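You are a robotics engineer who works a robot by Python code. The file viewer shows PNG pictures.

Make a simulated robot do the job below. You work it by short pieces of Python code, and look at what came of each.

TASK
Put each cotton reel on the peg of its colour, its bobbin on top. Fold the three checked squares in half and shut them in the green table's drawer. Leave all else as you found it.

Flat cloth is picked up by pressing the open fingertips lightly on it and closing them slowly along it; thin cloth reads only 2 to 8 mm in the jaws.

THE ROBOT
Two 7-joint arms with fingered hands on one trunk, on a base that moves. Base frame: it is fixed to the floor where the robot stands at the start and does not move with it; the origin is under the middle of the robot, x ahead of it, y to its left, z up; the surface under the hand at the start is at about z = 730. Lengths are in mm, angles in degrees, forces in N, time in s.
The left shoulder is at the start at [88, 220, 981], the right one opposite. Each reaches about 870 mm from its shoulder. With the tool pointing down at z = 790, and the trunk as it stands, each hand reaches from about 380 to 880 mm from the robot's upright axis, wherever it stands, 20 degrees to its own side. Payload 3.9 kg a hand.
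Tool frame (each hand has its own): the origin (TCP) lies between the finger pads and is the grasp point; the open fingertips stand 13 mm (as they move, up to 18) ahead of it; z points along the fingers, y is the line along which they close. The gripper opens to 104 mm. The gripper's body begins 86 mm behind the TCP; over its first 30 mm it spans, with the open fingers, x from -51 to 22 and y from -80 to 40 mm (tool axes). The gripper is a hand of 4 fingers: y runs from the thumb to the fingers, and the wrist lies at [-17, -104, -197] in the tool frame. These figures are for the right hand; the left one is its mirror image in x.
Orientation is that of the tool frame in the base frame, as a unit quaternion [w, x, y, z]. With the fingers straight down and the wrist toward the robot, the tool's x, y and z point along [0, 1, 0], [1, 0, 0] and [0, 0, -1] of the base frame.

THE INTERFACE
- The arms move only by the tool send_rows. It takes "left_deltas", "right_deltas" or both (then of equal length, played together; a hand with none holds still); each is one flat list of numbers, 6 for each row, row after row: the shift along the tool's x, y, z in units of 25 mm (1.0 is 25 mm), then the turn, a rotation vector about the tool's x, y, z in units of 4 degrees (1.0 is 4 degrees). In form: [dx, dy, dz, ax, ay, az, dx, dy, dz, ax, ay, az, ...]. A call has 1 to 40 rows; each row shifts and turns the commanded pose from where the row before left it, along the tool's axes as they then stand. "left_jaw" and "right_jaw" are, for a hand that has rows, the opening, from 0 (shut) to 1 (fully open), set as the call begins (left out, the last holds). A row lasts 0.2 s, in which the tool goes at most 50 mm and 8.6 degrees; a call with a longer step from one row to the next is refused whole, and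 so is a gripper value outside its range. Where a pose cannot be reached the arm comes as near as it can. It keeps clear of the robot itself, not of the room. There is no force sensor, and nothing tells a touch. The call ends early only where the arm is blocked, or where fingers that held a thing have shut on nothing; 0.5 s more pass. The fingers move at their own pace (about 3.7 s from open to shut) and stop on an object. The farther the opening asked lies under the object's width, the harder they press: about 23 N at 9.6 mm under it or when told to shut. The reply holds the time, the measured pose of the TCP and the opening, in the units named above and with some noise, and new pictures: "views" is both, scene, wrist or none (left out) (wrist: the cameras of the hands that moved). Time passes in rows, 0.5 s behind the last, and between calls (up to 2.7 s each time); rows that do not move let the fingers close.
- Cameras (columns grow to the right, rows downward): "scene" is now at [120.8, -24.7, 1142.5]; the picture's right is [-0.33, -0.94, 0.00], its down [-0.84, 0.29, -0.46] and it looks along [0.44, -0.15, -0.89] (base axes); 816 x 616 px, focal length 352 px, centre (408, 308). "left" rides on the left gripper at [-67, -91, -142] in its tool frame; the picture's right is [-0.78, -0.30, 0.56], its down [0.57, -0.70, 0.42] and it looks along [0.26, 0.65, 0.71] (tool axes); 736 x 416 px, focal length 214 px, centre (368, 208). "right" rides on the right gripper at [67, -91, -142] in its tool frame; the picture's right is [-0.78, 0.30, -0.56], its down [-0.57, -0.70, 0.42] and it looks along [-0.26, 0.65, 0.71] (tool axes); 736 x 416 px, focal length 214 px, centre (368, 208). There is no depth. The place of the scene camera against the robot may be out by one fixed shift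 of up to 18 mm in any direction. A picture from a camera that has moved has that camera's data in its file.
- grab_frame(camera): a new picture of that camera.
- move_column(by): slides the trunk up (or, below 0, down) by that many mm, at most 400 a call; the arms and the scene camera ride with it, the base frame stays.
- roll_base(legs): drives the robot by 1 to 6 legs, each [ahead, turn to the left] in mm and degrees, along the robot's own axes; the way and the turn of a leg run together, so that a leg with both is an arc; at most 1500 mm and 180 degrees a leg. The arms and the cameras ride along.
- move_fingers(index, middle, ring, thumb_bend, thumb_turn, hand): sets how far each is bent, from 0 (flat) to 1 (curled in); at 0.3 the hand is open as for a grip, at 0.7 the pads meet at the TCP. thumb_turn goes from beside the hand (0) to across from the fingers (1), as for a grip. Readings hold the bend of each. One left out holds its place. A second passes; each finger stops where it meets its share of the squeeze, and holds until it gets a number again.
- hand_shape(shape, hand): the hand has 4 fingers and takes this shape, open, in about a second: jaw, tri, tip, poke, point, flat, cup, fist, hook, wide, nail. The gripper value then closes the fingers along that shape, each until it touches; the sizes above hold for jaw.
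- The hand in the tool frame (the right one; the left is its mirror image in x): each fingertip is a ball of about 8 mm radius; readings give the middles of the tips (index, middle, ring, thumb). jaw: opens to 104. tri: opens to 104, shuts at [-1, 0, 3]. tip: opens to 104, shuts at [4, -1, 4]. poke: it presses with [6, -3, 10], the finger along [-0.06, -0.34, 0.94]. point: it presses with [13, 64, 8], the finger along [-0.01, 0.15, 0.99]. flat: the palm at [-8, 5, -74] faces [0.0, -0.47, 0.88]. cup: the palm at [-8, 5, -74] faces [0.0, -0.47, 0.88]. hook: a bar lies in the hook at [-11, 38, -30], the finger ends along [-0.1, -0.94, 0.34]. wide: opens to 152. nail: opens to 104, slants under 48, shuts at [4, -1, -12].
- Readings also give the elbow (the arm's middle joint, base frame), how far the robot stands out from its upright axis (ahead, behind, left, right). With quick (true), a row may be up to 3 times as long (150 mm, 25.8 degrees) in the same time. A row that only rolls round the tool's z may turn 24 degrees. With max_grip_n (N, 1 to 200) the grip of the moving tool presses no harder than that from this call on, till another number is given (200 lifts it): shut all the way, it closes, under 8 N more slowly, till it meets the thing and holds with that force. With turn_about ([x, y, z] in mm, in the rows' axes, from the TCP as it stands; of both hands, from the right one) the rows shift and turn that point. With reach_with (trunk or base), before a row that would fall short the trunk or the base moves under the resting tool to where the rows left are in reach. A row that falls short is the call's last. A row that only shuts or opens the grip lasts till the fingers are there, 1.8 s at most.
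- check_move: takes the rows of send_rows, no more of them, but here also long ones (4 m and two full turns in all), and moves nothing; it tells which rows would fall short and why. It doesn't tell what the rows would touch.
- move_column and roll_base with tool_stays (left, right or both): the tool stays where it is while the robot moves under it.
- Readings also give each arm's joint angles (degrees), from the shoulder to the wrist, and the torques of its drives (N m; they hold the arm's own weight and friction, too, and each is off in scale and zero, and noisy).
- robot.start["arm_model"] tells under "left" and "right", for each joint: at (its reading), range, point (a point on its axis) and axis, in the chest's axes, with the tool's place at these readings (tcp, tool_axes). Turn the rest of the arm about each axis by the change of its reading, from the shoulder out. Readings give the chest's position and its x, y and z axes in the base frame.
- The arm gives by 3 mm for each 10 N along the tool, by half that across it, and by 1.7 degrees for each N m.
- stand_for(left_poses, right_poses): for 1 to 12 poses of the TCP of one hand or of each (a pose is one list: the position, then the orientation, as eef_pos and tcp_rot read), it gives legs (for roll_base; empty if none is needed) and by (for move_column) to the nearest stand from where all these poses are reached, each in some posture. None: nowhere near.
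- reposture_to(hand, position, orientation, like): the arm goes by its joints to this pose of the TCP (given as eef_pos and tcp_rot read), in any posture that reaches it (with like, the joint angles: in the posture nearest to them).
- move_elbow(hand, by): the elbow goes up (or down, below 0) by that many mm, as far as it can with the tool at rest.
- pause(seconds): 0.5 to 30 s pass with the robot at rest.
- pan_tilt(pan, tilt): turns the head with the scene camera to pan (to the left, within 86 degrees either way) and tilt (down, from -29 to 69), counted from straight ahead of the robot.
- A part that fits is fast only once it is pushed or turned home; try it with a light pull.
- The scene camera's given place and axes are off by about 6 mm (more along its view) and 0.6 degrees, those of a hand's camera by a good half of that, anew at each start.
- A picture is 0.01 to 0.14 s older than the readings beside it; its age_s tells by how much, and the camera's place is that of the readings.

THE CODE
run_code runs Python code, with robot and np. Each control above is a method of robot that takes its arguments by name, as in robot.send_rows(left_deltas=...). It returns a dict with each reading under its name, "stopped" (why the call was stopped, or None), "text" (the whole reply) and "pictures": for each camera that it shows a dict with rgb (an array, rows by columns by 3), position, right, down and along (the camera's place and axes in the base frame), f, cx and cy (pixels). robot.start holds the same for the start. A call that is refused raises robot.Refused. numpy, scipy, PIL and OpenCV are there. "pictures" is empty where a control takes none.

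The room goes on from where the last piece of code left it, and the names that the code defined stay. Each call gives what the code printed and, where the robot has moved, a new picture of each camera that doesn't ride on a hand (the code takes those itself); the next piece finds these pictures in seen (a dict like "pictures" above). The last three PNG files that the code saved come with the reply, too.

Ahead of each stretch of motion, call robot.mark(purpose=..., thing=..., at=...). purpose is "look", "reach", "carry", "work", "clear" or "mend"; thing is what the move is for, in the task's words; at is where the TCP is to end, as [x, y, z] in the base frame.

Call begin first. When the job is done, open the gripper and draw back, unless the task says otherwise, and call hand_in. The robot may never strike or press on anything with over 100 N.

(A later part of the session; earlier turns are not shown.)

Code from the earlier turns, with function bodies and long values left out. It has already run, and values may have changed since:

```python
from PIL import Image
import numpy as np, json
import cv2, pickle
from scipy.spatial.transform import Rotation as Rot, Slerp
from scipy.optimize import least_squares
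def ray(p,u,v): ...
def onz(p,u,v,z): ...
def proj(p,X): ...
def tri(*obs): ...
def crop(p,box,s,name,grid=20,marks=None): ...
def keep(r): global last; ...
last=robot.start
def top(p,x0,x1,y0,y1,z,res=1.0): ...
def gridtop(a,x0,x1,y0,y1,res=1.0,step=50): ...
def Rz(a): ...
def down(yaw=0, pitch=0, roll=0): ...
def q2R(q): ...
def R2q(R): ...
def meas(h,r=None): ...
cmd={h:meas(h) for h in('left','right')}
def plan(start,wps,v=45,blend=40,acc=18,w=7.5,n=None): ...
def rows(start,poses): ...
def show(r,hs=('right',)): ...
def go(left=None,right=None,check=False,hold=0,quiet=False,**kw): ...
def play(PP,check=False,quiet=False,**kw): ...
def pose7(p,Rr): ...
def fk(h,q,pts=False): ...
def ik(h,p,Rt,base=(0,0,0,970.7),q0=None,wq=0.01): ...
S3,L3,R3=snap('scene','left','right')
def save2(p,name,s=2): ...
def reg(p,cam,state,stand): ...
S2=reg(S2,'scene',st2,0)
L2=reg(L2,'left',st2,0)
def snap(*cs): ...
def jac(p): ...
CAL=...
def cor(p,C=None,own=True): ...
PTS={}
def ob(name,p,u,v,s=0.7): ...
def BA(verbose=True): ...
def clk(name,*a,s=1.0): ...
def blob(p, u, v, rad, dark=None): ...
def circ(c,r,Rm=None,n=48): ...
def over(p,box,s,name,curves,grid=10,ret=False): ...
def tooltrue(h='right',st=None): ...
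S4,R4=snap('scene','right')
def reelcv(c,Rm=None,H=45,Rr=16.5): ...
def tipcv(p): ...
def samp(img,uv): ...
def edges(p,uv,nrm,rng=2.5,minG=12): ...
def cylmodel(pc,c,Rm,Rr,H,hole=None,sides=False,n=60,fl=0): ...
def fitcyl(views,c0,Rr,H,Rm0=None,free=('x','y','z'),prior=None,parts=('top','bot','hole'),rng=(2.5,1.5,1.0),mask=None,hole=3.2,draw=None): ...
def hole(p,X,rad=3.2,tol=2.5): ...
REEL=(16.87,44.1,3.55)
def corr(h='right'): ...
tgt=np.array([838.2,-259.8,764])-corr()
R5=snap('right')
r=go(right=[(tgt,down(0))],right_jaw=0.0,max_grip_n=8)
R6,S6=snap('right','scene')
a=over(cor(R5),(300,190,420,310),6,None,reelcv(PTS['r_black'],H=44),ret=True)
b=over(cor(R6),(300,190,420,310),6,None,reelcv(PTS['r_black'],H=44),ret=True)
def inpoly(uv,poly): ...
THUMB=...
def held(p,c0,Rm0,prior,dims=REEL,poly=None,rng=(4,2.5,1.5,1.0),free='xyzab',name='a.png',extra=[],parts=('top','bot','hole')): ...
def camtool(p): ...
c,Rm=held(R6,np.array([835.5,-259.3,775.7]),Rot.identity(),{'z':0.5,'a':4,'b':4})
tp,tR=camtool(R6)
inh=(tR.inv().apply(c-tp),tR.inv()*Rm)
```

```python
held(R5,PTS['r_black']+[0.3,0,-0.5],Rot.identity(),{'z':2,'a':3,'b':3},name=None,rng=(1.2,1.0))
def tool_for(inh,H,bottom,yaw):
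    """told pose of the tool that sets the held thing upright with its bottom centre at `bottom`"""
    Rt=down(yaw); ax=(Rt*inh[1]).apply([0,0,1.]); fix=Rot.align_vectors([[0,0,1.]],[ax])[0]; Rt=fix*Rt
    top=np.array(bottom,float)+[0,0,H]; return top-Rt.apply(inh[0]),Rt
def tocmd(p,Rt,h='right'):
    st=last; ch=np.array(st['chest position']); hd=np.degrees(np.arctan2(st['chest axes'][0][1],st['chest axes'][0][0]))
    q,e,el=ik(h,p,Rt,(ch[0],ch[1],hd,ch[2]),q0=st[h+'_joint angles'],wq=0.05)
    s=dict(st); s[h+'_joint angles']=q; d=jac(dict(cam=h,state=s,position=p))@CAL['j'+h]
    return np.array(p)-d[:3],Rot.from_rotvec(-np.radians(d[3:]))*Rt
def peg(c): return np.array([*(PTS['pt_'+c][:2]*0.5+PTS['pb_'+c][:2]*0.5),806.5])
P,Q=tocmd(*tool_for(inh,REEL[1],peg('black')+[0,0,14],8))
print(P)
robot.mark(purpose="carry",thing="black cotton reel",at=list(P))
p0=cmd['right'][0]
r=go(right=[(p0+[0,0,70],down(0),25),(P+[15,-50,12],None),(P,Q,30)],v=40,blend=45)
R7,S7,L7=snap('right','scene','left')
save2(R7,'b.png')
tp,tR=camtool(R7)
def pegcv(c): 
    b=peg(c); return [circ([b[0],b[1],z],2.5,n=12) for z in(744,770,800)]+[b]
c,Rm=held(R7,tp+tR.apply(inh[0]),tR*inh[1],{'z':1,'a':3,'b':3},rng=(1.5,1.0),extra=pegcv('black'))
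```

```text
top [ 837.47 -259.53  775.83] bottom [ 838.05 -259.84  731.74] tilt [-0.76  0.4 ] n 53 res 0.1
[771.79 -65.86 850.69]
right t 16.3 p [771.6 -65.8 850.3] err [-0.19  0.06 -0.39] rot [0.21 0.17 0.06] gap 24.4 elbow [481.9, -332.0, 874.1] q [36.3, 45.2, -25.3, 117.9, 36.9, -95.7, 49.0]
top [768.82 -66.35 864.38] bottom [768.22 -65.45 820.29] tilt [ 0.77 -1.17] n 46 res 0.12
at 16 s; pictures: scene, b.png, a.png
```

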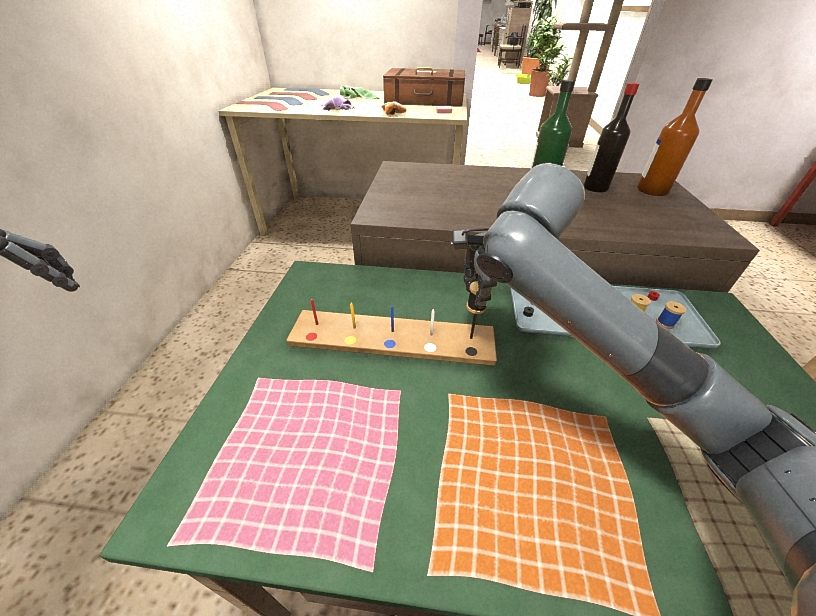

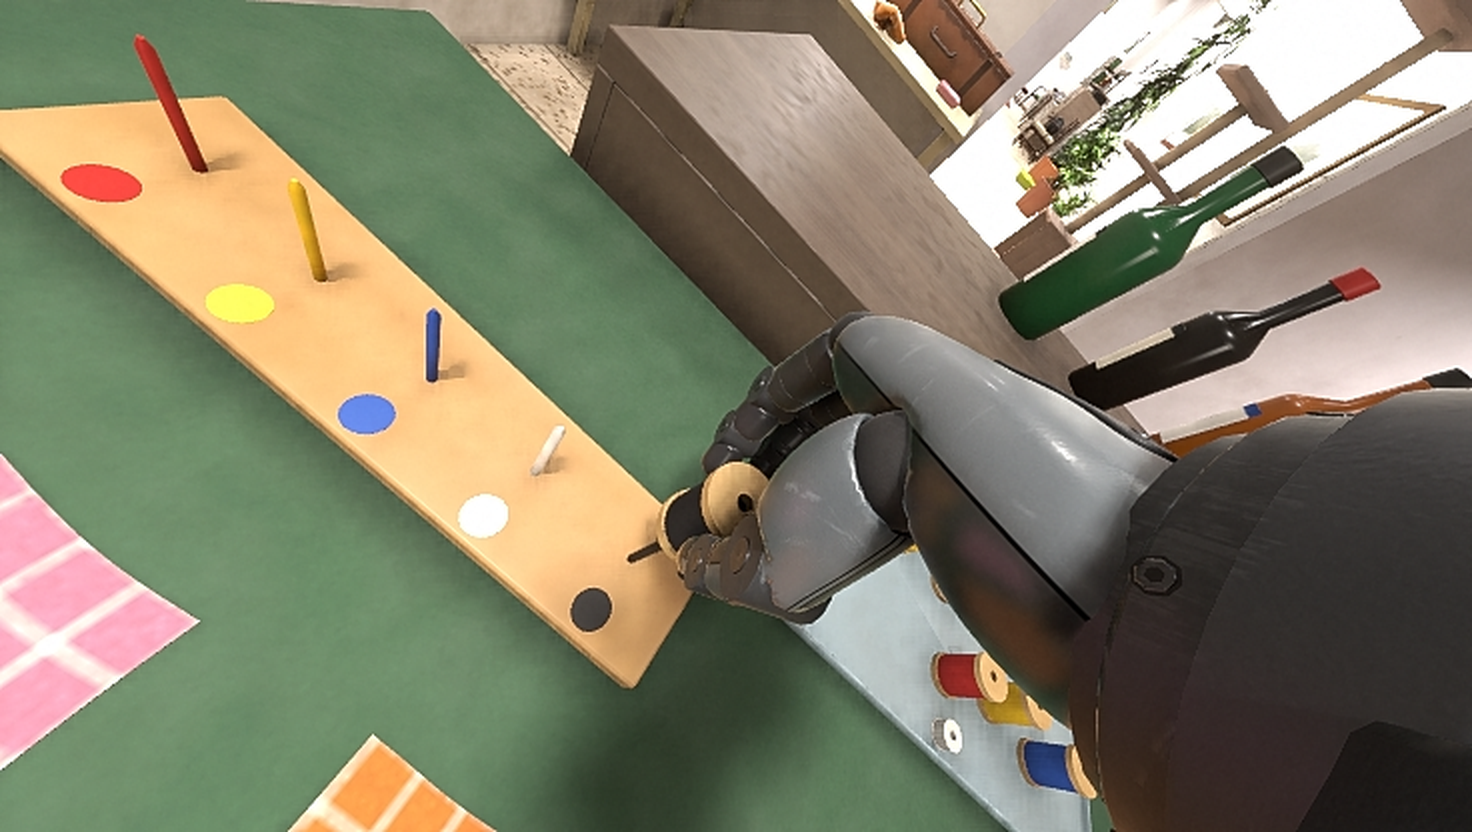

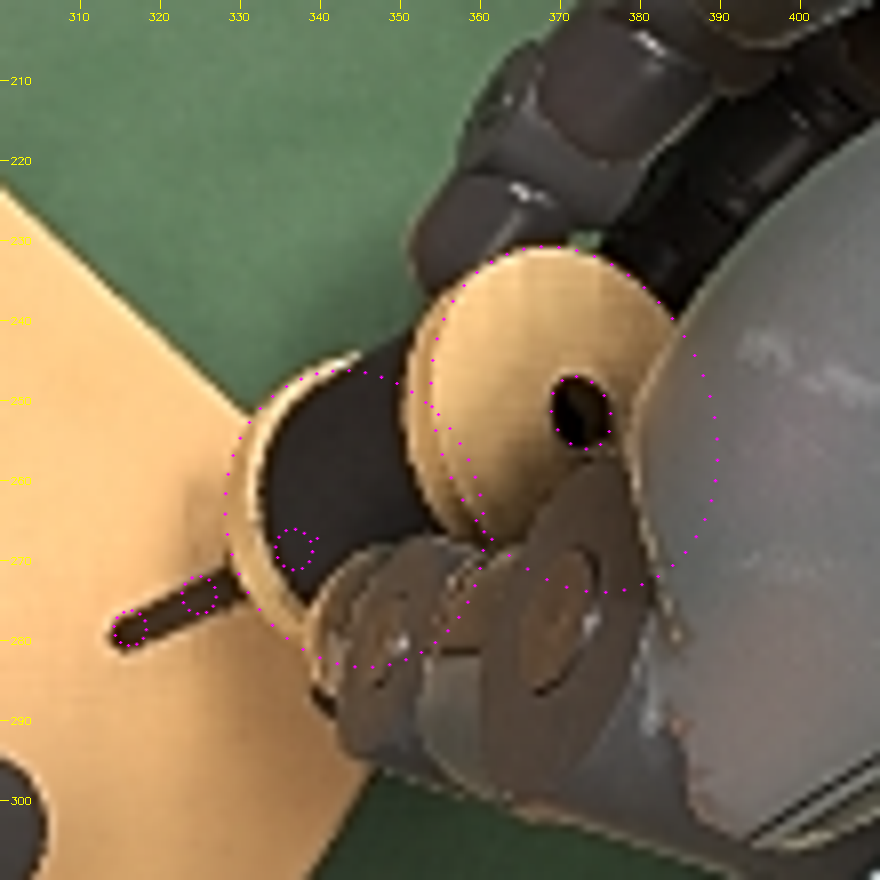

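```python
COLS=['black','white','blue','yellow','red']
def disc(p,c,tol=4):
    pc=cor(p); X=PTS['d_'+c]; uv=proj(pc,circ(X,11))
    if uv.min()<3 or uv[:,0].max()>p['rgb'].shape[1]-3 or uv[:,1].max()>p['rgb'].shape[0]-3 or (X-pc['position'])@pc['along']<0: return None
    t=np.linspace(0,2*np.pi,40,endpoint=False); e=np.stack([np.cos(t),np.sin(t),0*t],1); tg=np.cross([0,0,1.],e); x=np.array([X[0],X[1],10.])
    for rg in (2.5,1.5,1.0):
        Pn=np.array([x[0],x[1],X[2]])+x[2]*e; uv=proj(pc,Pn); d=proj(pc,Pn+.1*tg)-uv; d/=np.linalg.norm(d,axis=1)[:,None]; nr=np.stack([-d[:,1],d[:,0]],1)
        q,ok,G=edges(pc,uv,nr,rg,8)
        if ok.sum()<28: return None
        s=least_squares(lambda y:((proj(pc,np.array([y[0],y[1],X[2]])+y[2]*e)-q)*nr).sum(1)[ok]/.25,x,loss='cauchy'); x=s.x
    if np.median(np.abs(s.fun))>0.8 or abs(x[2]-10)>1.0 or np.linalg.norm(x[:2]-X[:2])>tol: return None
    return proj(pc,[x[0],x[1],X[2]]),x
def adddiscs(p,cols=COLS,verbose=True):
    for c in cols:
        o=disc(p,c)
        if o is not None:
            ob('d_'+c,p,*o[0],0.25 if p['cam']=='right' else 0.35)
            if verbose: print(p['id'],c,o[1][:2]-PTS['d_'+c][:2],round(o[1][2],2),end=' | ')
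    if verbose: print()
for p in (S2,L2,S3,L3,R3,R7,L7,S7): adddiscs(p)
for n in ('r_red','b_white'):
    uv=hole(R7,PTS[n]); print(n,uv)
    if uv is not None: ob(n,R7,*uv,0.5)
BA()
def pegfit(c,ps,zr=(748,798),mask=None,verbose=False):
    x=peg(c)[:2].copy() if c not in PEG else PEG[c].copy(); zs=np.linspace(*zr,25)
    for rg in (1.5,1.0):
        M=[]
        for p in ps:
            pc=cor(p); A=np.stack([np.full_like(zs,x[0]),np.full_like(zs,x[1]),zs],1); v=A[0,:2]-pc['position'][:2]; sd=np.array([-v[1],v[0],0])/np.linalg.norm(v)
            uv=proj(pc,A); d=proj(pc,A+[0,0,.1])-uv; d/=np.linalg.norm(d,axis=1)[:,None]; nr=np.stack([-d[:,1],d[:,0]],1)
            q1,o1,_=edges(pc,proj(pc,A+2.5*sd),nr,rg,8); q2,o2,_=edges(pc,proj(pc,A-2.5*sd),nr,rg,8)
            ok=o1&o2&(uv>3).all(1)&(uv[:,0]<p['rgb'].shape[1]-3)&(uv[:,1]<p['rgb'].shape[0]-3)
            if mask: ok&=mask(p,uv)
            M.append((pc,(q1+q2)/2,nr,ok))
        def f(y): return np.concatenate([((proj(pc,np.stack([np.full_like(zs,y[0]),np.full_like(zs,y[1]),zs],1))-q)*nr).sum(1)[ok]/.3 for pc,q,nr,ok in M])
        x=least_squares(f,x,loss='cauchy').x
    if verbose: print(c,x,[(int(ok.sum()),round(float(np.median(((proj(pc,np.stack([np.full_like(zs,x[0]),np.full_like(zs,x[1]),zs],1))-q)*nr).sum(1)[ok])),2) if ok.sum() else None) for pc,q,nr,ok in M])
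    return x
PEG={}
def refitpegs():
    for c,ps in PEGV.items(): PEG[c]=pegfit(c,ps,mask=lambda p,uv:(uv[:,0]<327) if p['cam']=='right' else np.ones(len(uv),bool),verbose=True)
PEGV={'black':[R3,R7,S3,L2,S2],'white':[R3,R7,S3,L2,L3,S2],'blue':[R3,R7,S3,L2,L3,S2],'yellow':[R7,S3,L2,L3,S2],'red':[R7,S3,L2,L3,S2]}
refitpegs()
for c in COLS: print(c,PTS['d_'+c],PTS['pt_'+c],PTS['pb_'+c])
tp,tR=camtool(R7)
print('from R6 pose: bottom',tp+tR.apply(inh[0])-(tR*inh[1]).apply([0,0,44.1]))
c,Rm=held(R7,tp+tR.apply(inh[0]),tR*inh[1],{'z':1,'a':3,'b':3},rng=(1.0,1.0),name=None)
over(cor(S7),(450,270,500,345),12,'a.png',[circ(c-Rm.apply([0,0,44.1]),16.87,Rm),circ(c,16.87,Rm),[*PEG['black'],806],[*PEG['black'],744]])
```

```text
6 black [-1.5   0.36] 10.37 | 6 blue [-0.49 -0.25] 10.5 | 6 yellow [ 0.92 -0.39] 10.6 | 6 red [ 0.06 -0.24] 10.67 | 
7 blue [0.13 0.6 ] 9.04 | 7 yellow [ 0.2 -0.3] 10.71 | 7 red [-0.5   0.08] 9.12 | 
0 black [-0.88  0.01] 10.68 | 0 blue [-0.19 -0.39] 10.53 | 0 yellow [ 0.67 -0.5 ] 10.77 | 0 red [-0.22 -0.44] 10.71 | 
1 black [0.   1.35] 9.28 | 1 blue [0.29 0.77] 9.34 | 1 yellow [-0.01 -0.23] 10.97 | 1 red [-0.43  0.43] 9.39 | 
2 black [ 0.34 -0.85] 10.75 | 2 blue [0.67 0.08] 10.84 | 
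13 black [-0.33  0.09] 10.8 | 13 blue [-0.75 -0.33] 10.81 | 13 yellow [-1.35 -0.07] 10.85 | 13 red [-2.06 -0.26] 10.86 | 
15 black [0.61 0.59] 9.31 | 15 blue [0.92 0.02] 9.47 | 15 yellow [ 0.5  -0.77] 10.66 | 15 red [ 0.1  -0.34] 9.4 | 
14 black [-1.26 -0.11] 10.59 | 14 blue [-0.47 -0.63] 10.61 | 14 yellow [ 0.11 -0.71] 10.8 | 14 red [-0.59 -0.64] 10.57 | 
r_red [496.89 338.18]
b_white [476.57 367.99]
{'scene': array([-1.18,  4.69, -2.55, -0.37,  0.05, -0.51,  0.08,  0.  ]), 'left': array([ 1.32, -0.97, -4.79, -0.19,  0.16,  0.07, -0.07,  0.  ]), 'right': array([-0.62, -1.54,  2.26,  0.04,  0.17,  0.  , -0.02,  0.  ]), 'sshift': array([-8.72,  7.96, -5.77]), 'jleft': array([ 0.06, -0.07,  0.01,  0.22, -0.1 ,  0.09,  0.  ]), 'jright': array([ 0.05,  0.13,  0.28,  0.08, -0.22,  0.01,  0.  ]), 'stand0': array([-0.63, -0.06, -0.25, -0.01]), 'ztab': array([-2.2])}
{0: (23, 0.15), 1: (17, 0.19), 2: (17, 0.19), 3: (22, 0.22), 4: (8, 0.3), 5: (15, 0.21), 6: (25, 0.2), 7: (21, 0.29), 9: (7, 0.04), 13: (6, 0.05), 14: (4, 0.07), 15: (4, 0.07)}
black [769.21 -67.15] [(25, 0.01), (14, -0.01), (25, -0.05), (20, 0.05), (25, 0.05)]
white [774.66   8.04] [(24, -0.05), (22, 0.28), (25, -0.16), (21, -0.01), (22, -0.06), (22, -0.06)]
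blue [780.13  82.59] [(23, -0.12), (25, 0.17), (25, -0.11), (23, 0.03), (22, 0.03), (25, -0.06)]
yellow [785.68 157.5 ] [(25, 0.02), (25, -0.16), (23, 0.01), (23, 0.06), (25, -0.01)]
red [791.13 232.14] [(25, 0.1), (25, -0.12), (25, 0.02), (25, 0.12), (25, -0.07)]
black [735.25 -64.58 743.93] [769.22 -66.75 804.79] [769.48 -66.91 744.4 ]
white [740.89  10.16 743.97] [774.24   7.46 807.37] [774.96   7.58 744.59]
blue [746.31  85.03 743.94] [780.03  82.14 806.21] [780.15  82.4  744.67]
yellow [751.86 159.72 744.11] [785.61 156.75 807.73] [786.78 157.21 743.57]
red [757.43 234.61 743.59] [791.76 231.75 807.4 ] [792.15 232.32 743.91]
from R6 pose: bottom [769.68 -68.   821.14]
top [769.41 -66.83 865.3 ] bottom [769.27 -68.86 821.24] tilt [0.19 2.63] n 37 res 0.12
at 16 s; pictures: a.png
```

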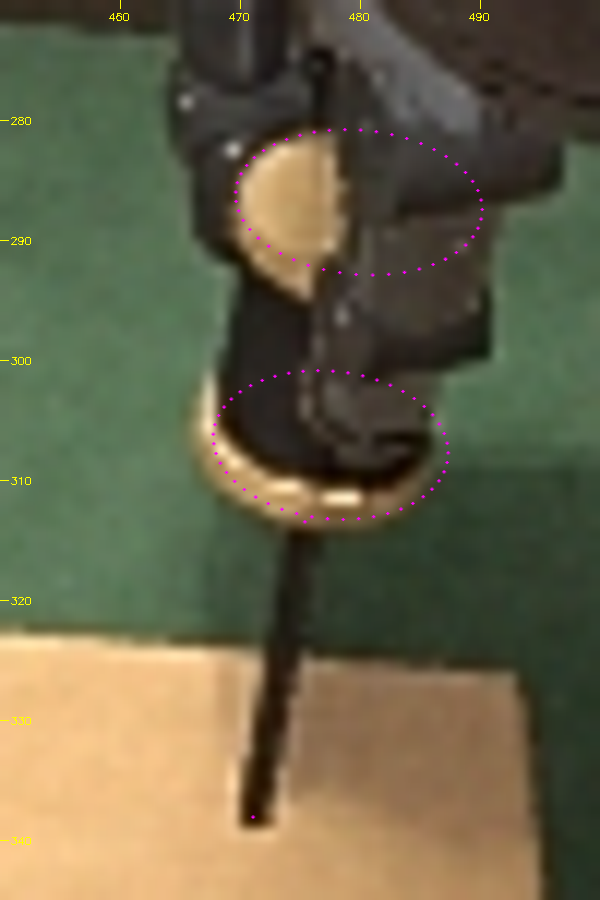

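```python
def arcs(pc,c,Rm,G):
    # G: list of (name, radius, depth below top, which side)
    ax=Rm.apply([0,0,1.]); out=[]
    for nm,rad,dz,side in G:
        if side=='sil':
            v=c-pc['position']; v=v-ax*(v@ax); dist=np.linalg.norm(v); v/=dist; sd=np.cross(ax,v); k=rad/dist
            zs=np.linspace(dz[0],dz[1],10)[:,None]
            X=np.vstack([c-zs*ax+rad*(s*np.sqrt(1-k*k)*sd-k*v) for s in(1,-1)]); out.append((X,np.tile(ax,(len(X),1)),np.ones(len(X),bool))); continue
        n=20 if side=='all' else 60; t=np.linspace(0,2*np.pi,n,endpoint=False); e=Rm.apply(np.stack([np.cos(t),np.sin(t),0*t],1)); X=c-dz*ax+rad*e
        v=pc['position']-X; v=v-np.outer(v@ax,ax); fc=(v*e).sum(1)/np.linalg.norm(v,axis=1)
        out.append((X,np.cross(ax,e),np.ones(n,bool) if side=='all' else fc<-0.25 if side=='far' else fc>0.3))
    return out
def reelG(g): R_,H,h,f,Rt=g; return [('top',R_,0,'far'),('hole',h,0,'all'),('fl',R_,f,'near'),('thr',Rt,H-f,'near'),('bot',R_,H,'near')]
def bobG(g): R_,H,h=g[:3]; return [('top',R_,0,'far'),('hole',h,0,'all'),('rim',R_,0,'near'),('bot',R_,H,'near')]
def fit2(views,c0,Rm0,Gf,g0,prior,fg=(),rng=(1.5,1.0,1.0),name=None,box=None,extra=[],quiet=False):
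    """views: (picture, mask function or None, names of arcs to skip)"""
    g0=np.array(g0,float); x=np.concatenate([c0,[0,0],g0[list(fg)]]); x0=x.copy(); pcs=[cor(v[0]) for v in views]
    def un(x):
        g=g0.copy(); g[list(fg)]=x[5:]; return x[:3],Rot.from_rotvec(np.radians([x[3],x[4],0]))*Rm0,Gf(g)
    for rg in rng:
        M=[]; c,Rm,G=un(x)
        for vi,(pc,v) in enumerate(zip(pcs,views)):
            for k,(X,tg,sel) in enumerate(arcs(pc,c,Rm,G)):
                if G[k][0] in v[2]: continue
                uv=proj(pc,X); d=proj(pc,X+0.1*tg)-uv; d/=np.linalg.norm(d,axis=1)[:,None]; nr=np.stack([-d[:,1],d[:,0]],1)
                q,ok,Gr=edges(pc,uv,nr,rg,10); sel=sel&ok
                if v[1] is not None: sel&=v[1](uv)
                M.append((vi,k,sel,q,nr,np.clip(Gr/50,0.3,1)))
        def f(y):
            c,Rm,G=un(y); A=[arcs(pc,c,Rm,G) for pc in pcs]
            return np.concatenate([(((proj(pcs[vi],A[vi][k][0])-q)*nr).sum(1)*w)[sel]/0.25 for vi,k,sel,q,nr,w in M]+[np.repeat((y[:5]-x0[:5])/np.array(prior),9)])
        s=least_squares(f,x,loss='cauchy'); x=s.x
    c,Rm,G=un(x); ax=Rm.apply([0,0,1.])
    if not quiet: print('top',c,'bottom',c-g0[1]*ax,'tilt',np.degrees(ax[:2]),'g',x[5:],'n',len(s.fun)-45,'res',round(float(np.median(np.abs(s.fun[:-45])))*.25,2))
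    if name:
        tiles=[]
        for pc in pcs:
            m=proj(pc,c-g0[1]/2*ax); hw=int(max(24,np.abs(proj(pc,np.vstack([a[0] for a in arcs(pc,c,Rm,G)]))-m).max()+12)); s_=max(1,640//(2*hw)); b=(int(m[0])-hw,int(m[1])-hw,int(m[0])+hw,int(m[1])+hw)
            t=over(pc,b,s_,None,[X[sel] for X,tg,sel in arcs(pc,c,Rm,G)]+extra,ret=True); T=np.zeros((640,t.shape[1],3),np.uint8); T[:t.shape[0]]=t[:640]; tiles.append(T)
        Image.fromarray(np.hstack(tiles)).save(name)
    return c,Rm
I=Rot.identity(); nothumb=lambda uv:~inpoly(uv,THUMB)
RG=[16.87,44.1,3.55,4.0,15.3]
fit2([(R4,None,())],PTS['r_blue'],I,reelG,RG,[3,3,3,.01,.01],fg=(0,1,2,3,4))
fit2([(R4,nothumb,()),(R3,None,())],PTS['r_black'],I,reelG,RG,[3,3,3,.01,.01],fg=(0,1,2,3,4))
fit2([(R5,nothumb,()),(R4,nothumb,())],PTS['r_black'],I,reelG,RG,[3,3,3,.01,.01],fg=(0,1,2,3,4),name='a.png')
```

```text
top [ 844.85 -470.01  776.9 ] bottom [ 844.85 -470.01  732.8 ] tilt [-0. -0.] g [16.89 43.76  3.52  5.33 15.47] n 106 res 0.1
top [ 838.77 -260.99  776.41] bottom [ 838.77 -260.99  732.31] tilt [-0. -0.] g [16.96 43.69  3.63  5.46 15.31] n 202 res 0.1
top [ 839.97 -261.79  773.98] bottom [ 839.97 -261.79  729.88] tilt [-0.  0.] g [17.22 44.02  3.75  5.35 15.65] n 165 res 0.1
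at 16 s; pictures: a.png
```

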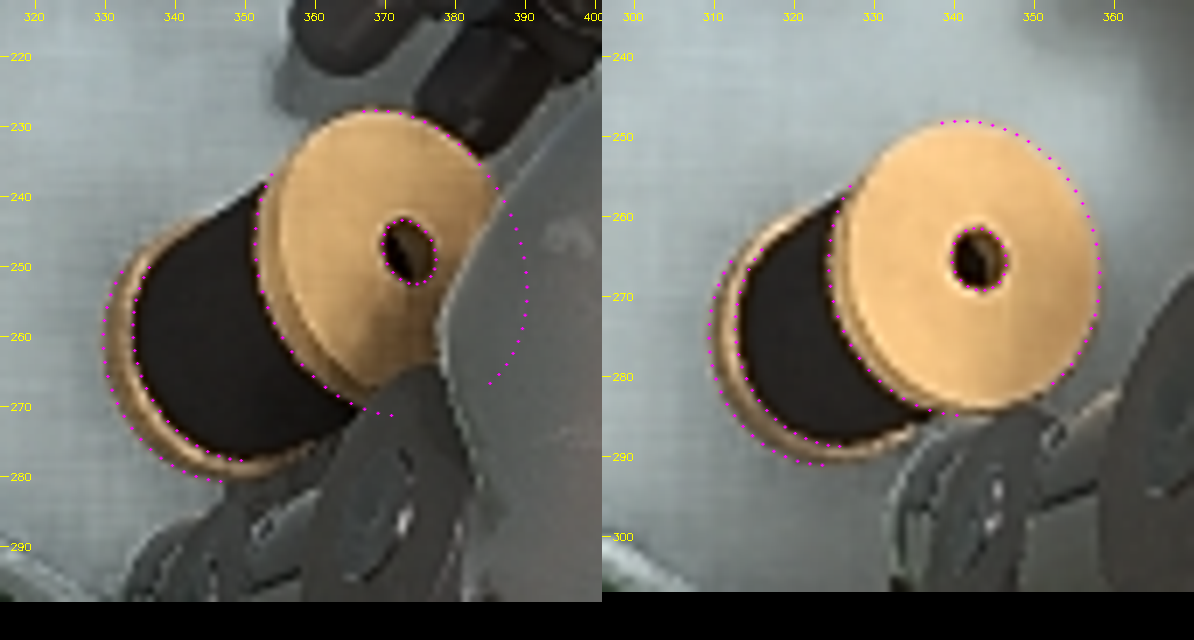

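```python
RG=[16.93,43.7,3.6,5.4,15.35]
def addpic(p,names,s=0.4):
    for n in names:
        uv=hole(p,PTS[n])
        if uv is not None: ob(n,p,*uv,s)
        print(n,None if uv is None else uv-proj(cor(p),PTS[n]),end=' | ')
    print()
addpic(R5,['r_black','b_black','b_blue']); addpic(R6,['b_black','b_blue']); BA(False)
fit2([(R5,nothumb,())],PTS['r_black'],I,reelG,RG,[3,3,3,3,3])
c6,Rm6=fit2([(R6,nothumb,())],np.array([835.3,-260.3,776.3]),I,reelG,RG,[3,3,1,3,3])
tp,tR=camtool(R6); inh=(tR.inv().apply(c6-tp),tR.inv()*Rm6); print(inh[0])
tp,tR=camtool(R7); c0=tp+tR.apply(inh[0]); print('pred',c0)
refitpegs()
c,Rm=fit2([(R7,nothumb,('bot',))],c0,tR*inh[1],reelG,RG,[3,3,1,3,3])
c,Rm=fit2([(R7,nothumb,('bot',)),(S7,lambda uv:(uv[:,0]<475.5)|(uv[:,1]>308.5),('hole',))],c0,tR*inh[1],reelG,RG,[3,3,1,3,3],name='a.png')
```

```text
r_black [-0.59  0.46] | b_black [-0.73  0.6 ] | b_blue [-0.5   0.22] | 
b_black [-0.71  0.74] | b_blue [-0.54  0.45] | 
top [ 838.64 -260.55  776.55] bottom [ 838.78 -260.5   732.85] tilt [-0.18 -0.06] g [] n 74 res 0.11
top [ 836.08 -260.82  776.37] bottom [ 836.66 -260.9   732.67] tilt [-0.76  0.1 ] g [] n 68 res 0.1
[  0.63  -3.09 -10.39]
pred [770.28 -67.27 864.18]
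black [769.09 -67.02] [(25, -0.03), (15, -0.01), (25, -0.05), (20, 0.04), (25, 0.05)]
white [774.55   8.2 ] [(24, -0.1), (25, 0.25), (25, -0.2), (21, -0.05), (22, -0.04), (22, -0.05)]
blue [780.02  82.73] [(22, -0.1), (25, 0.12), (25, -0.11), (23, 0.04), (22, 0.01), (25, -0.06)]
yellow [785.6  157.64] [(25, -0.02), (25, -0.15), (23, 0.0), (23, 0.05), (25, 0.0)]
red [791.04 232.29] [(25, 0.02), (25, -0.1), (25, 0.0), (25, 0.1), (25, -0.05)]
top [770.09 -67.17 864.4 ] bottom [768.97 -65.82 820.73] tilt [ 1.48 -1.77] g [] n 53 res 0.1
top [770.49 -67.35 863.79] bottom [768.96 -66.16 820.13] tilt [ 2.01 -1.56] g [] n 114 res 0.16
at 16 s; pictures: a.png
```

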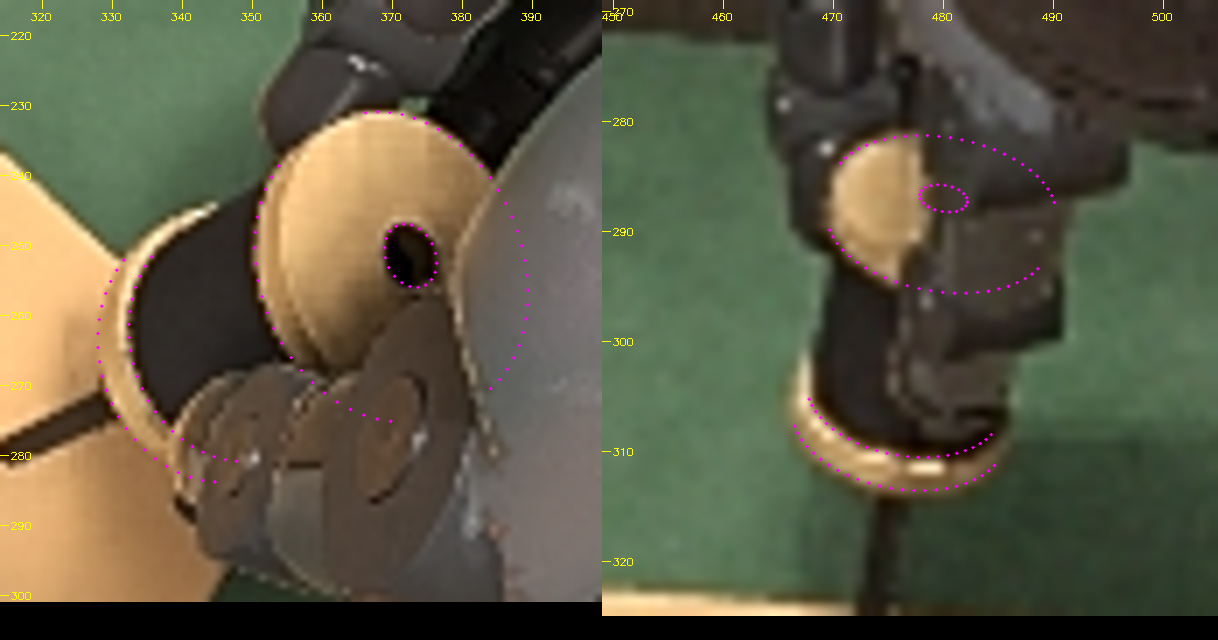

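```python
def aligned(p,c,Rm,H,xy):
    """function z -> commanded pose that puts the held thing upright with its bottom at (xy,z)"""
    tp,tR=camtool(p); ax=Rm.apply([0,0,1.]); fix=Rot.align_vectors([[0,0,1.]],[ax])[0]; bot=c-H*ax; cp,cR=cmd[p['cam']]
    def at(z): return cp+(np.array([xy[0],xy[1],z])+fix.apply(tp-bot)-tp), fix*cR
    return at
c=np.array([770.2,-67.25,864.2]); Rm=Rot.align_vectors([[0.028,-0.026,1]],[[0,0,1]])[0]
at=aligned(R7,c,Rm,43.7,PEG['black'])
robot.mark(purpose="carry",thing="black cotton reel",at=list(at(744.5)[0]))
r=go(right=[(*at(811),8),(*at(792),6)],blend=2)
R8,S8=snap('right','scene'); adddiscs(R8); BA(False)
c8,Rm8=fit2([(R8,nothumb,('bot',))],np.array([*PEG['black'],792+43.7]),I,reelG,RG,[3,3,1,3,3],name='a.png',extra=[[*PEG['black'],744]])
print(r['right_joint torques'])
```

```text
right t 17.6 p [771.4 -66.  821.9] err [ 0.42 -0.1  -0.38] rot [0.1  0.12 0.08] gap 24.4 elbow [470.1, -337.0, 864.9] q [33.3, 45.4, -28.4, 118.3, 31.9, -92.2, 49.5]
16 black [-0.16 -0.05] 10.82 | 16 blue [-0.38 -0.37] 10.85 | 16 yellow [-0.48 -0.47] 10.83 | 
top [769.94 -67.35 835.86] bottom [769.88 -66.8  792.17] tilt [ 0.07 -0.73] g [] n 52 res 0.09
[18.13, 6.38, 6.06, 6.08, -1.5, 0.67, 0.02]
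at 18 s; pictures: scene, a.png
```

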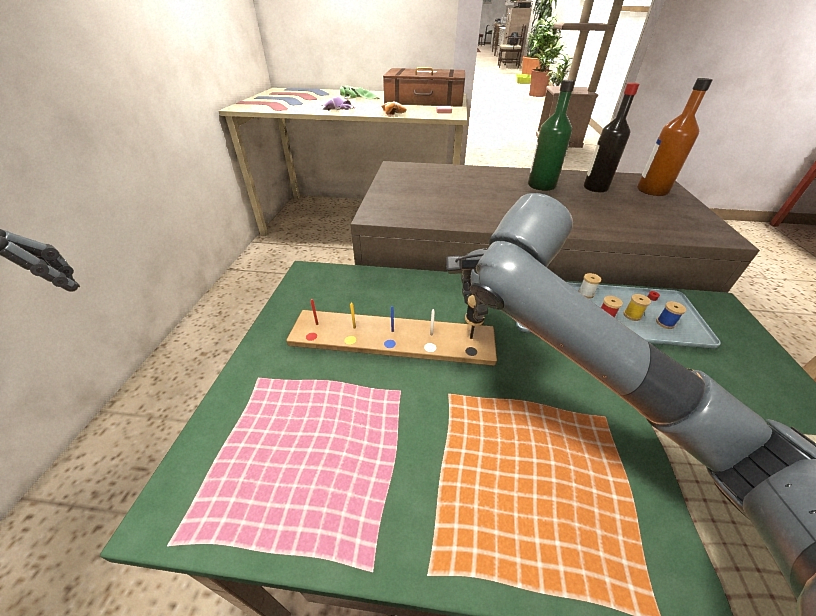

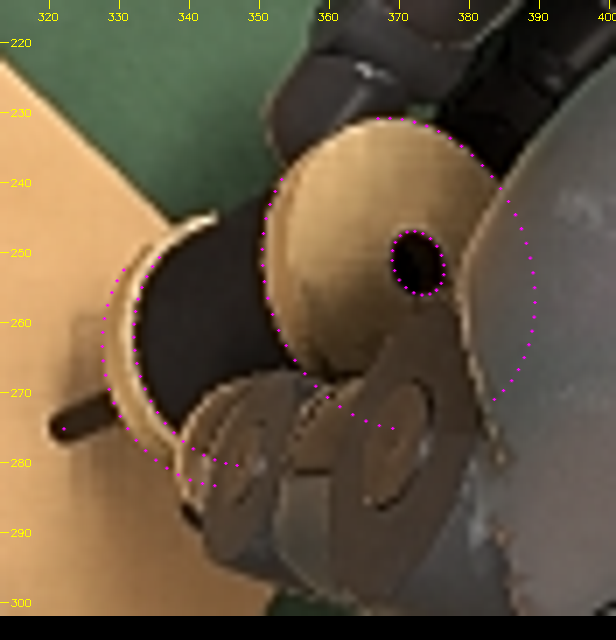

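```python
r=go(right=[(*at(745),14)])
robot.mark(purpose="clear",thing="black cotton reel",at=list(cmd['right'][0]))
r=go(right=[cmd['right']],right_jaw=0.54)
R9=snap('right')
over(cor(R9),(300,200,410,310),6,'b.png',[circ([*PEG['black'],744],16.9),circ([*PEG['black'],787.7],16.9)])
def pregrasp(X,yaw,z,off=(0.3,-2.0)):
    Rt=down(yaw); p=np.array([X[0],X[1],z])-Rt.apply([off[0],off[1],0]); return tocmd(p,Rt)
P,Q=pregrasp(PTS['r_blue'],-18,815)
robot.mark(purpose="reach",thing="blue cotton reel",at=list(P))
p0=cmd['right'][0]
r=go(right=[(p0+[0,0,80],None,28),(P+[-8,50,35],down(-15)),(P,Q,25)],v=45,blend=[30,40])
R10,S10=snap('right','scene')
addpic(R10,['r_blue','r_yellow','b_white','r_red']); BA(False)
c,Rm=fit2([(R10,lambda uv:uv[:,1]<283,())],PTS['r_blue'],I,reelG,RG,[3,3,.5,.1,.1],name='a.png')
save2(R10,'c.png')
```

```text
right t 18.8 p [770.9 -65.9 774.8] err [-0.08 -0.   -0.48] rot [0.19 0.04 0.08] gap 25.4 elbow [455.1, -343.1, 852.1] q [29.3, 45.5, -31.8, 116.7, 28.0, -86.0, 50.6]
right t 20.4 p [771.1 -66.2 775. ] err [ 0.12 -0.3  -0.28] rot [0.03 0.03 0.08] gap 55.8 elbow [455.1, -343.1, 852.1] q [29.2, 45.5, -31.8, 116.8, 27.9, -86.0, 50.6]
right t 23.9 p [ 846.1 -470.3  810.5] err [ 0.18 -0.65  0.12] rot [0.03 0.08 0.32] gap 55.6 elbow [408.1, -421.8, 908.2] q [18.8, 62.7, 1.8, 83.4, 45.4, -73.7, 26.6]
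r_blue [ 0.69 -0.79] | r_yellow [ 1.43 -0.71] | b_white None | r_red None | 
top [ 845.44 -471.43  776.52] bottom [ 845.44 -471.43  732.82] tilt [-0. -0.] g [] n 92 res 0.08
at 24 s; pictures: scene, b.png, a.png, c.png
```

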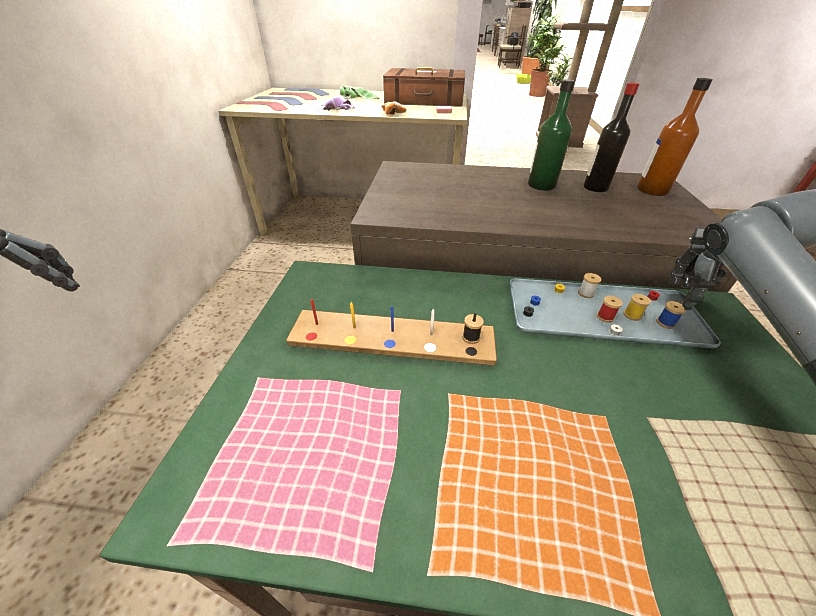

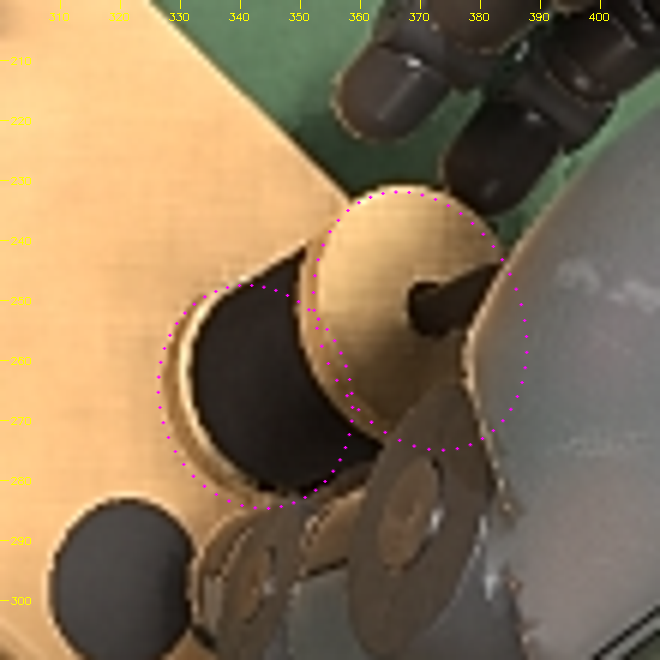

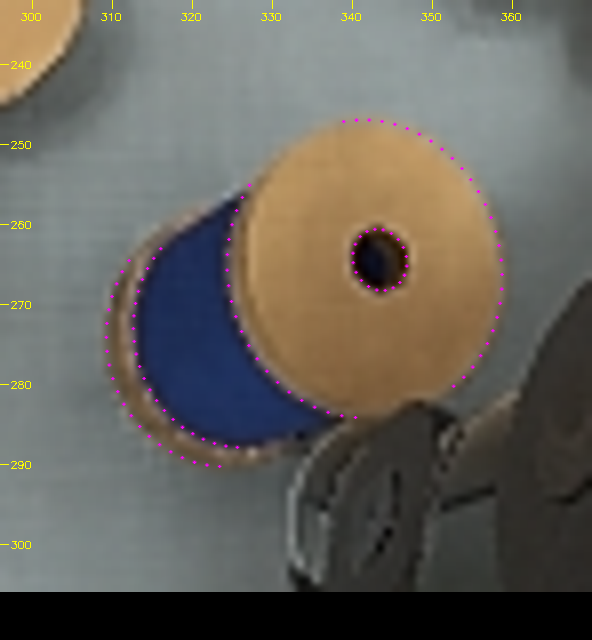

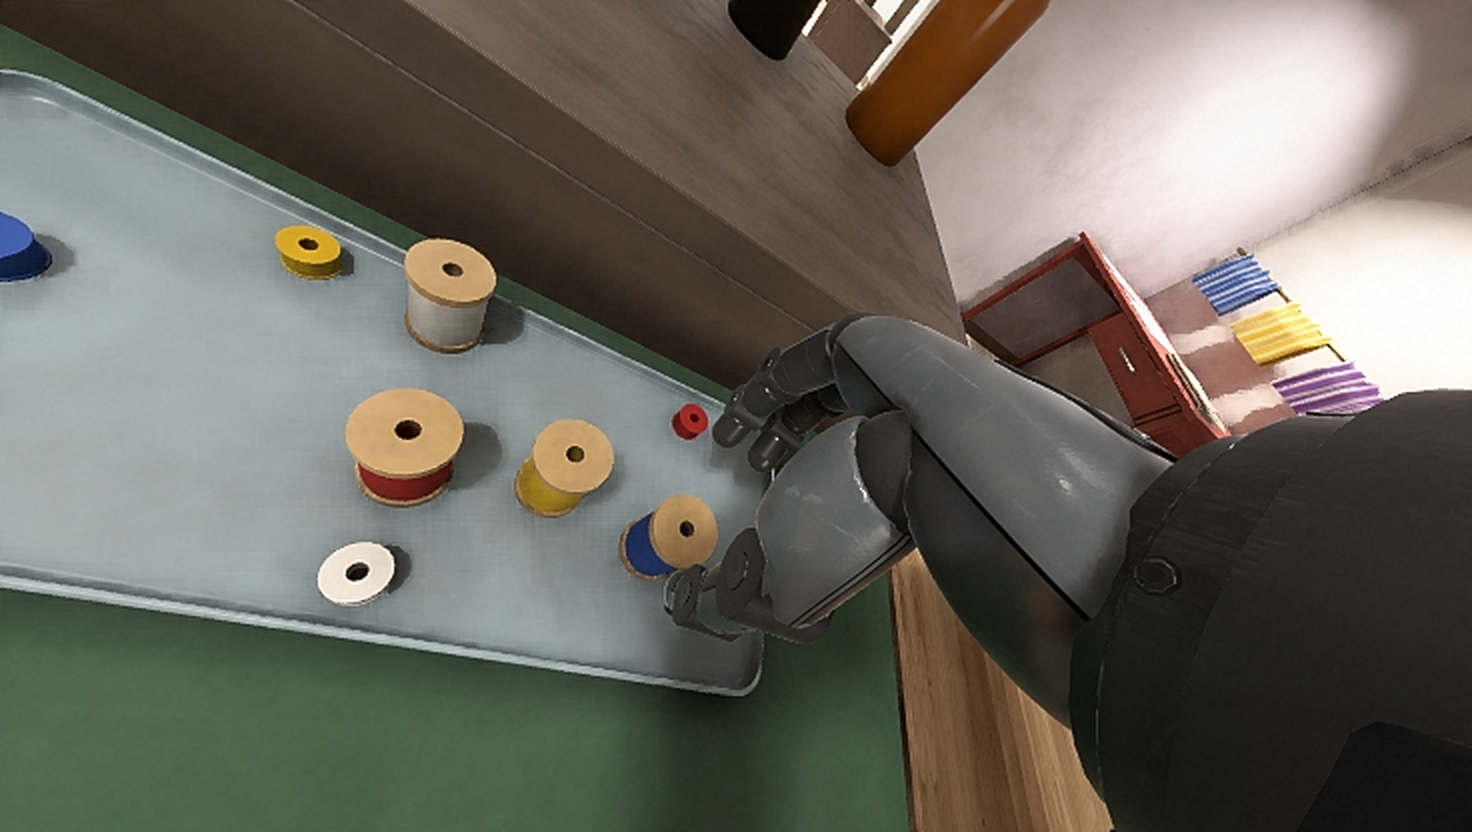

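```python
clk('r_red',(R10,204,214.7),s=0.5); clk('b_white',(R10,178.8,285.7),s=0.5); clk('r_white',(R10,226.2,134.8),s=0.5); clk('b_yellow',(R10,154.5,122),s=0.5); clk('b_red',(R10,347,209.2),s=0.5)
BA(False); addpic(R10,['r_red','b_white','r_white','b_yellow','b_red','r_blue','r_yellow']); BA()
for n in ['r_red','b_white','r_white','b_yellow','b_red','r_blue','r_yellow','b_black','b_blue']: print(n,PTS[n])
def grasp_to(p,X,z,off=(0.3,-2.0)):
    tp,tR=camtool(p); want=np.array([X[0],X[1],z])-tR.apply([off[0],off[1],0]); return cmd[p['cam']][0]+(want-tp),cmd[p['cam']][1]
YAWP={'black':8,'white':18,'blue':24,'yellow':30,'red':35}
def pick_reel(col,p):
    X=PTS['r_'+col]; P,Q=grasp_to(p,X,765)
    robot.mark(purpose="reach",thing=col+" cotton reel",at=list(P))
    go(right=[(P,Q)],v=20,quiet=True); r=go(right=[(P,Q)],right_jaw=0.0,max_grip_n=8); print(r['right_fingertips'])
    g=snap('right'); tp,tR=camtool(g); c0=tp+tR.apply([0.6,-3.0,0]); c0[2]=776.4
    c,Rm=fit2([(g,nothumb,())],c0,I,reelG,RG,[3,3,1,3,3],rng=(2,1.5,1,1),name='b.png')
    inh=(tR.inv().apply(c-tp),tR.inv()*Rm); print('in hand',inh[0]); return inh
def carry_reel(col,inh):
    P,Q=tocmd(*tool_for(inh,RG[1],np.array([*PEG[col],806.5+14]),YAWP[col])); p0=cmd['right'][0]
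    robot.mark(purpose="carry",thing=col+" cotton reel",at=list(P))
    d=(p0-P)*[1,1,0]; d/=np.linalg.norm(d)
    r=go(right=[(np.array([p0[0],p0[1],862]),None,28),(P+d*50+[0,0,14],Q),(P,Q,25)],v=45,blend=[40,35])
    Rp,Sp=snap('right','scene'); adddiscs(Rp); BA(False); PEGV[col].append(Rp); refitpegs()
    tp,tR=camtool(Rp); c0=tp+tR.apply(inh[0])
    c,Rm=fit2([(Rp,nothumb,('bot',))],c0,tR*inh[1],reelG,RG,[3,3,1,3,3])
    over(cor(Sp),tuple(int(v) for v in np.r_[proj(cor(Sp),c)+[-25,-12],proj(cor(Sp),c)+[25,60]]),9,'c.png',[a[0][a[2]] for a in arcs(cor(Sp),c,Rm,reelG(RG))]+[[*PEG[col],806],[*PEG[col],744]])
    fit2([(Rp,nothumb,('bot',))],c,Rm,reelG,RG,[3,3,1,3,3],name='a.png',extra=[circ([*PEG[col],z],2.5,n=12) for z in (744,765)],quiet=True)
    print('peg',PEG[col]); return Rp,Sp,c,Rm
inh=pick_reel('blue',R10)
```

```text
r_red [0.02 0.4 ] | b_white [-0.1   0.16] | r_white [-0.01  0.08] | b_yellow [-0.26  0.22] | b_red [ 0.09 -0.03] | r_blue [-0.03 -0.04] | r_yellow [ 0.02 -0.04] | 
{'scene': array([-0.83,  4.43, -2.28, -0.43,  0.02, -0.51,  0.07,  0.  ]), 'left': array([ 1.67, -1.25, -5.32, -0.23,  0.17,  0.08, -0.08,  0.  ]), 'right': array([ 0.08, -0.6 ,  2.93, -0.08,  0.04, -0.06,  0.  ,  0.  ]), 'sshift': array([-9.6 ,  7.08, -4.9 ]), 'jleft': array([ 0.06, -0.09,  0.01,  0.22, -0.08,  0.09,  0.  ]), 'jright': array([ 0.1 ,  0.11,  0.41,  0.08, -0.16, -0.04, -0.02]), 'stand0': array([-0.68, -0.39, -0.24, -0.01]), 'ztab': array([-2.38])}
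{0: (23, 0.17), 1: (17, 0.19), 2: (17, 0.18), 3: (22, 0.2), 4: (8, 0.29), 5: (15, 0.24), 6: (25, 0.17), 7: (21, 0.29), 9: (7, 0.07), 10: (3, 0.08), 11: (2, 0.08), 13: (6, 0.03), 14: (4, 0.06), 15: (4, 0.07), 16: (3, 0.05), 19: (7, 0.05)}
r_red [ 856.48 -355.03  776.15]
b_white [ 812.04 -356.85  743.53]
r_white [ 934.58 -341.57  776.48]
b_yellow [ 942.58 -283.64  743.42]
b_red [ 927.62 -484.36  744.26]
r_blue [ 844.76 -471.67  776.36]
r_yellow [ 865.41 -413.62  776.62]
b_black [ 859.26 -196.54  743.4 ]
b_blue [ 896.18 -219.26  743.91]
right t 27.2 p [ 846.2 -471.   760.5] err [ 0.57 -0.67  0.45] rot [ 0.1  -0.01  0.32] gap 22.9 elbow [401.1, -415.9, 889.8] q [16.2, 59.5, 0.3, 81.6, 42.6, -68.3, 26.7]
[[7.4, 18.8, 5.3], [-11.3, 17.8, 3.9], [-30.3, -7.4, -59.7], [0.2, -23.5, 3.2]]
top [ 845.04 -471.02  776.67] bottom [ 844.69 -470.96  732.98] tilt [ 0.45 -0.08] g [] n 74 res 0.1
in hand [  1.02  -2.78 -11.37]
at 27 s; pictures: scene, b.png
```

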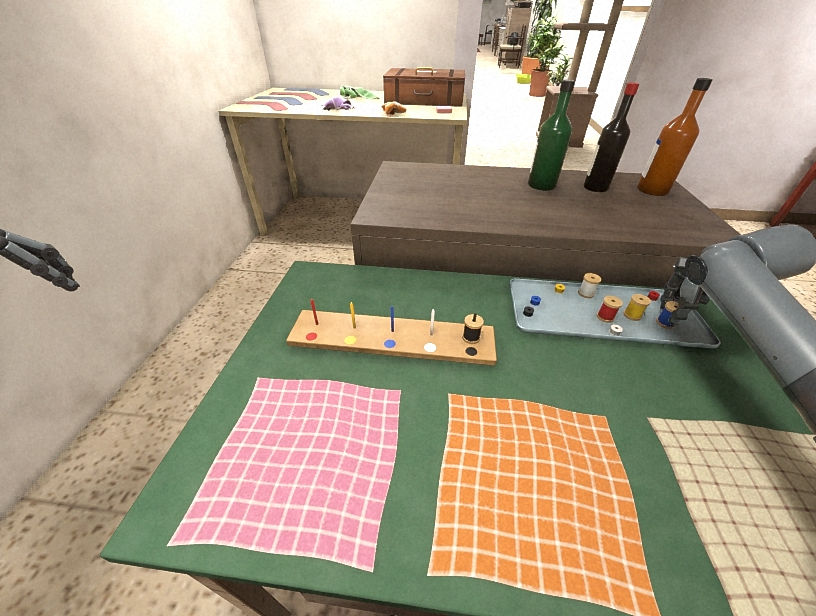

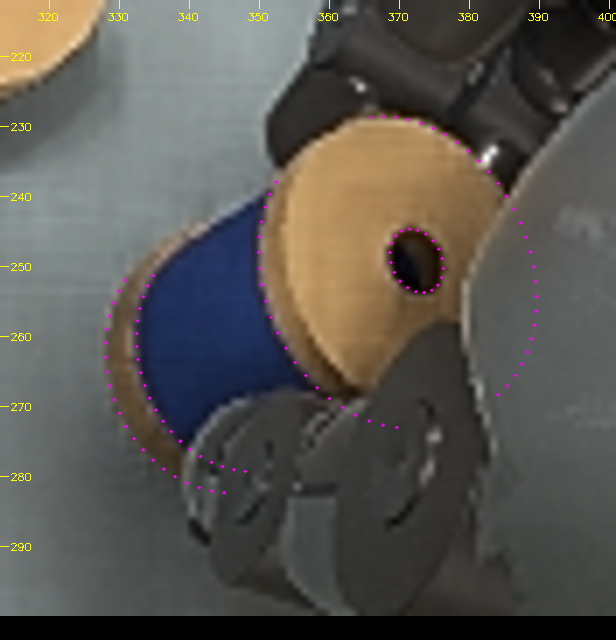

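```python
Rp,Sp,c,Rm=carry_reel('blue',inh)
```

```text
right t 31.5 p [780.9  84.8 849.3] err [ 0.01 -0.1   0.28] rot [-0.1   0.2   0.18] gap 22.6 elbow [531.1, -242.0, 889.0] q [51.2, 31.5, -38.9, 104.1, 35.8, -88.9, 43.5]
22 white [-0.37 -1.19] 10.98 | 22 blue [-0.3  -1.15] 10.88 | 22 yellow [-0.26 -0.97] 10.9 | 22 red [-0.37 -1.14] 10.86 | 
black [769.62 -68.97] [(25, -0.01), (15, 0.0), (25, -0.04), (20, 0.05), (25, 0.06)]
white [774.42   6.42] [(14, 0.26), (23, 0.0), (24, -0.23), (21, 0.15), (22, 0.17), (18, -0.12)]
blue [780.47  80.74] [(22, -0.09), (25, 0.14), (25, -0.03), (23, 0.09), (22, 0.05), (25, -0.03), (15, -0.14)]
yellow [786.07 155.77] [(25, 0.03), (25, -0.12), (23, -0.01), (23, 0.05), (25, 0.02)]
red [791.49 230.47] [(25, 0.05), (25, -0.08), (25, 0.05), (25, 0.08), (25, -0.07)]
top [780.06  83.93 865.04] bottom [780.42  82.08 821.38] tilt [-0.46  2.44] g [] n 60 res 0.1
peg [780.47  80.74]
at 31 s; pictures: scene, c.png, a.png
```

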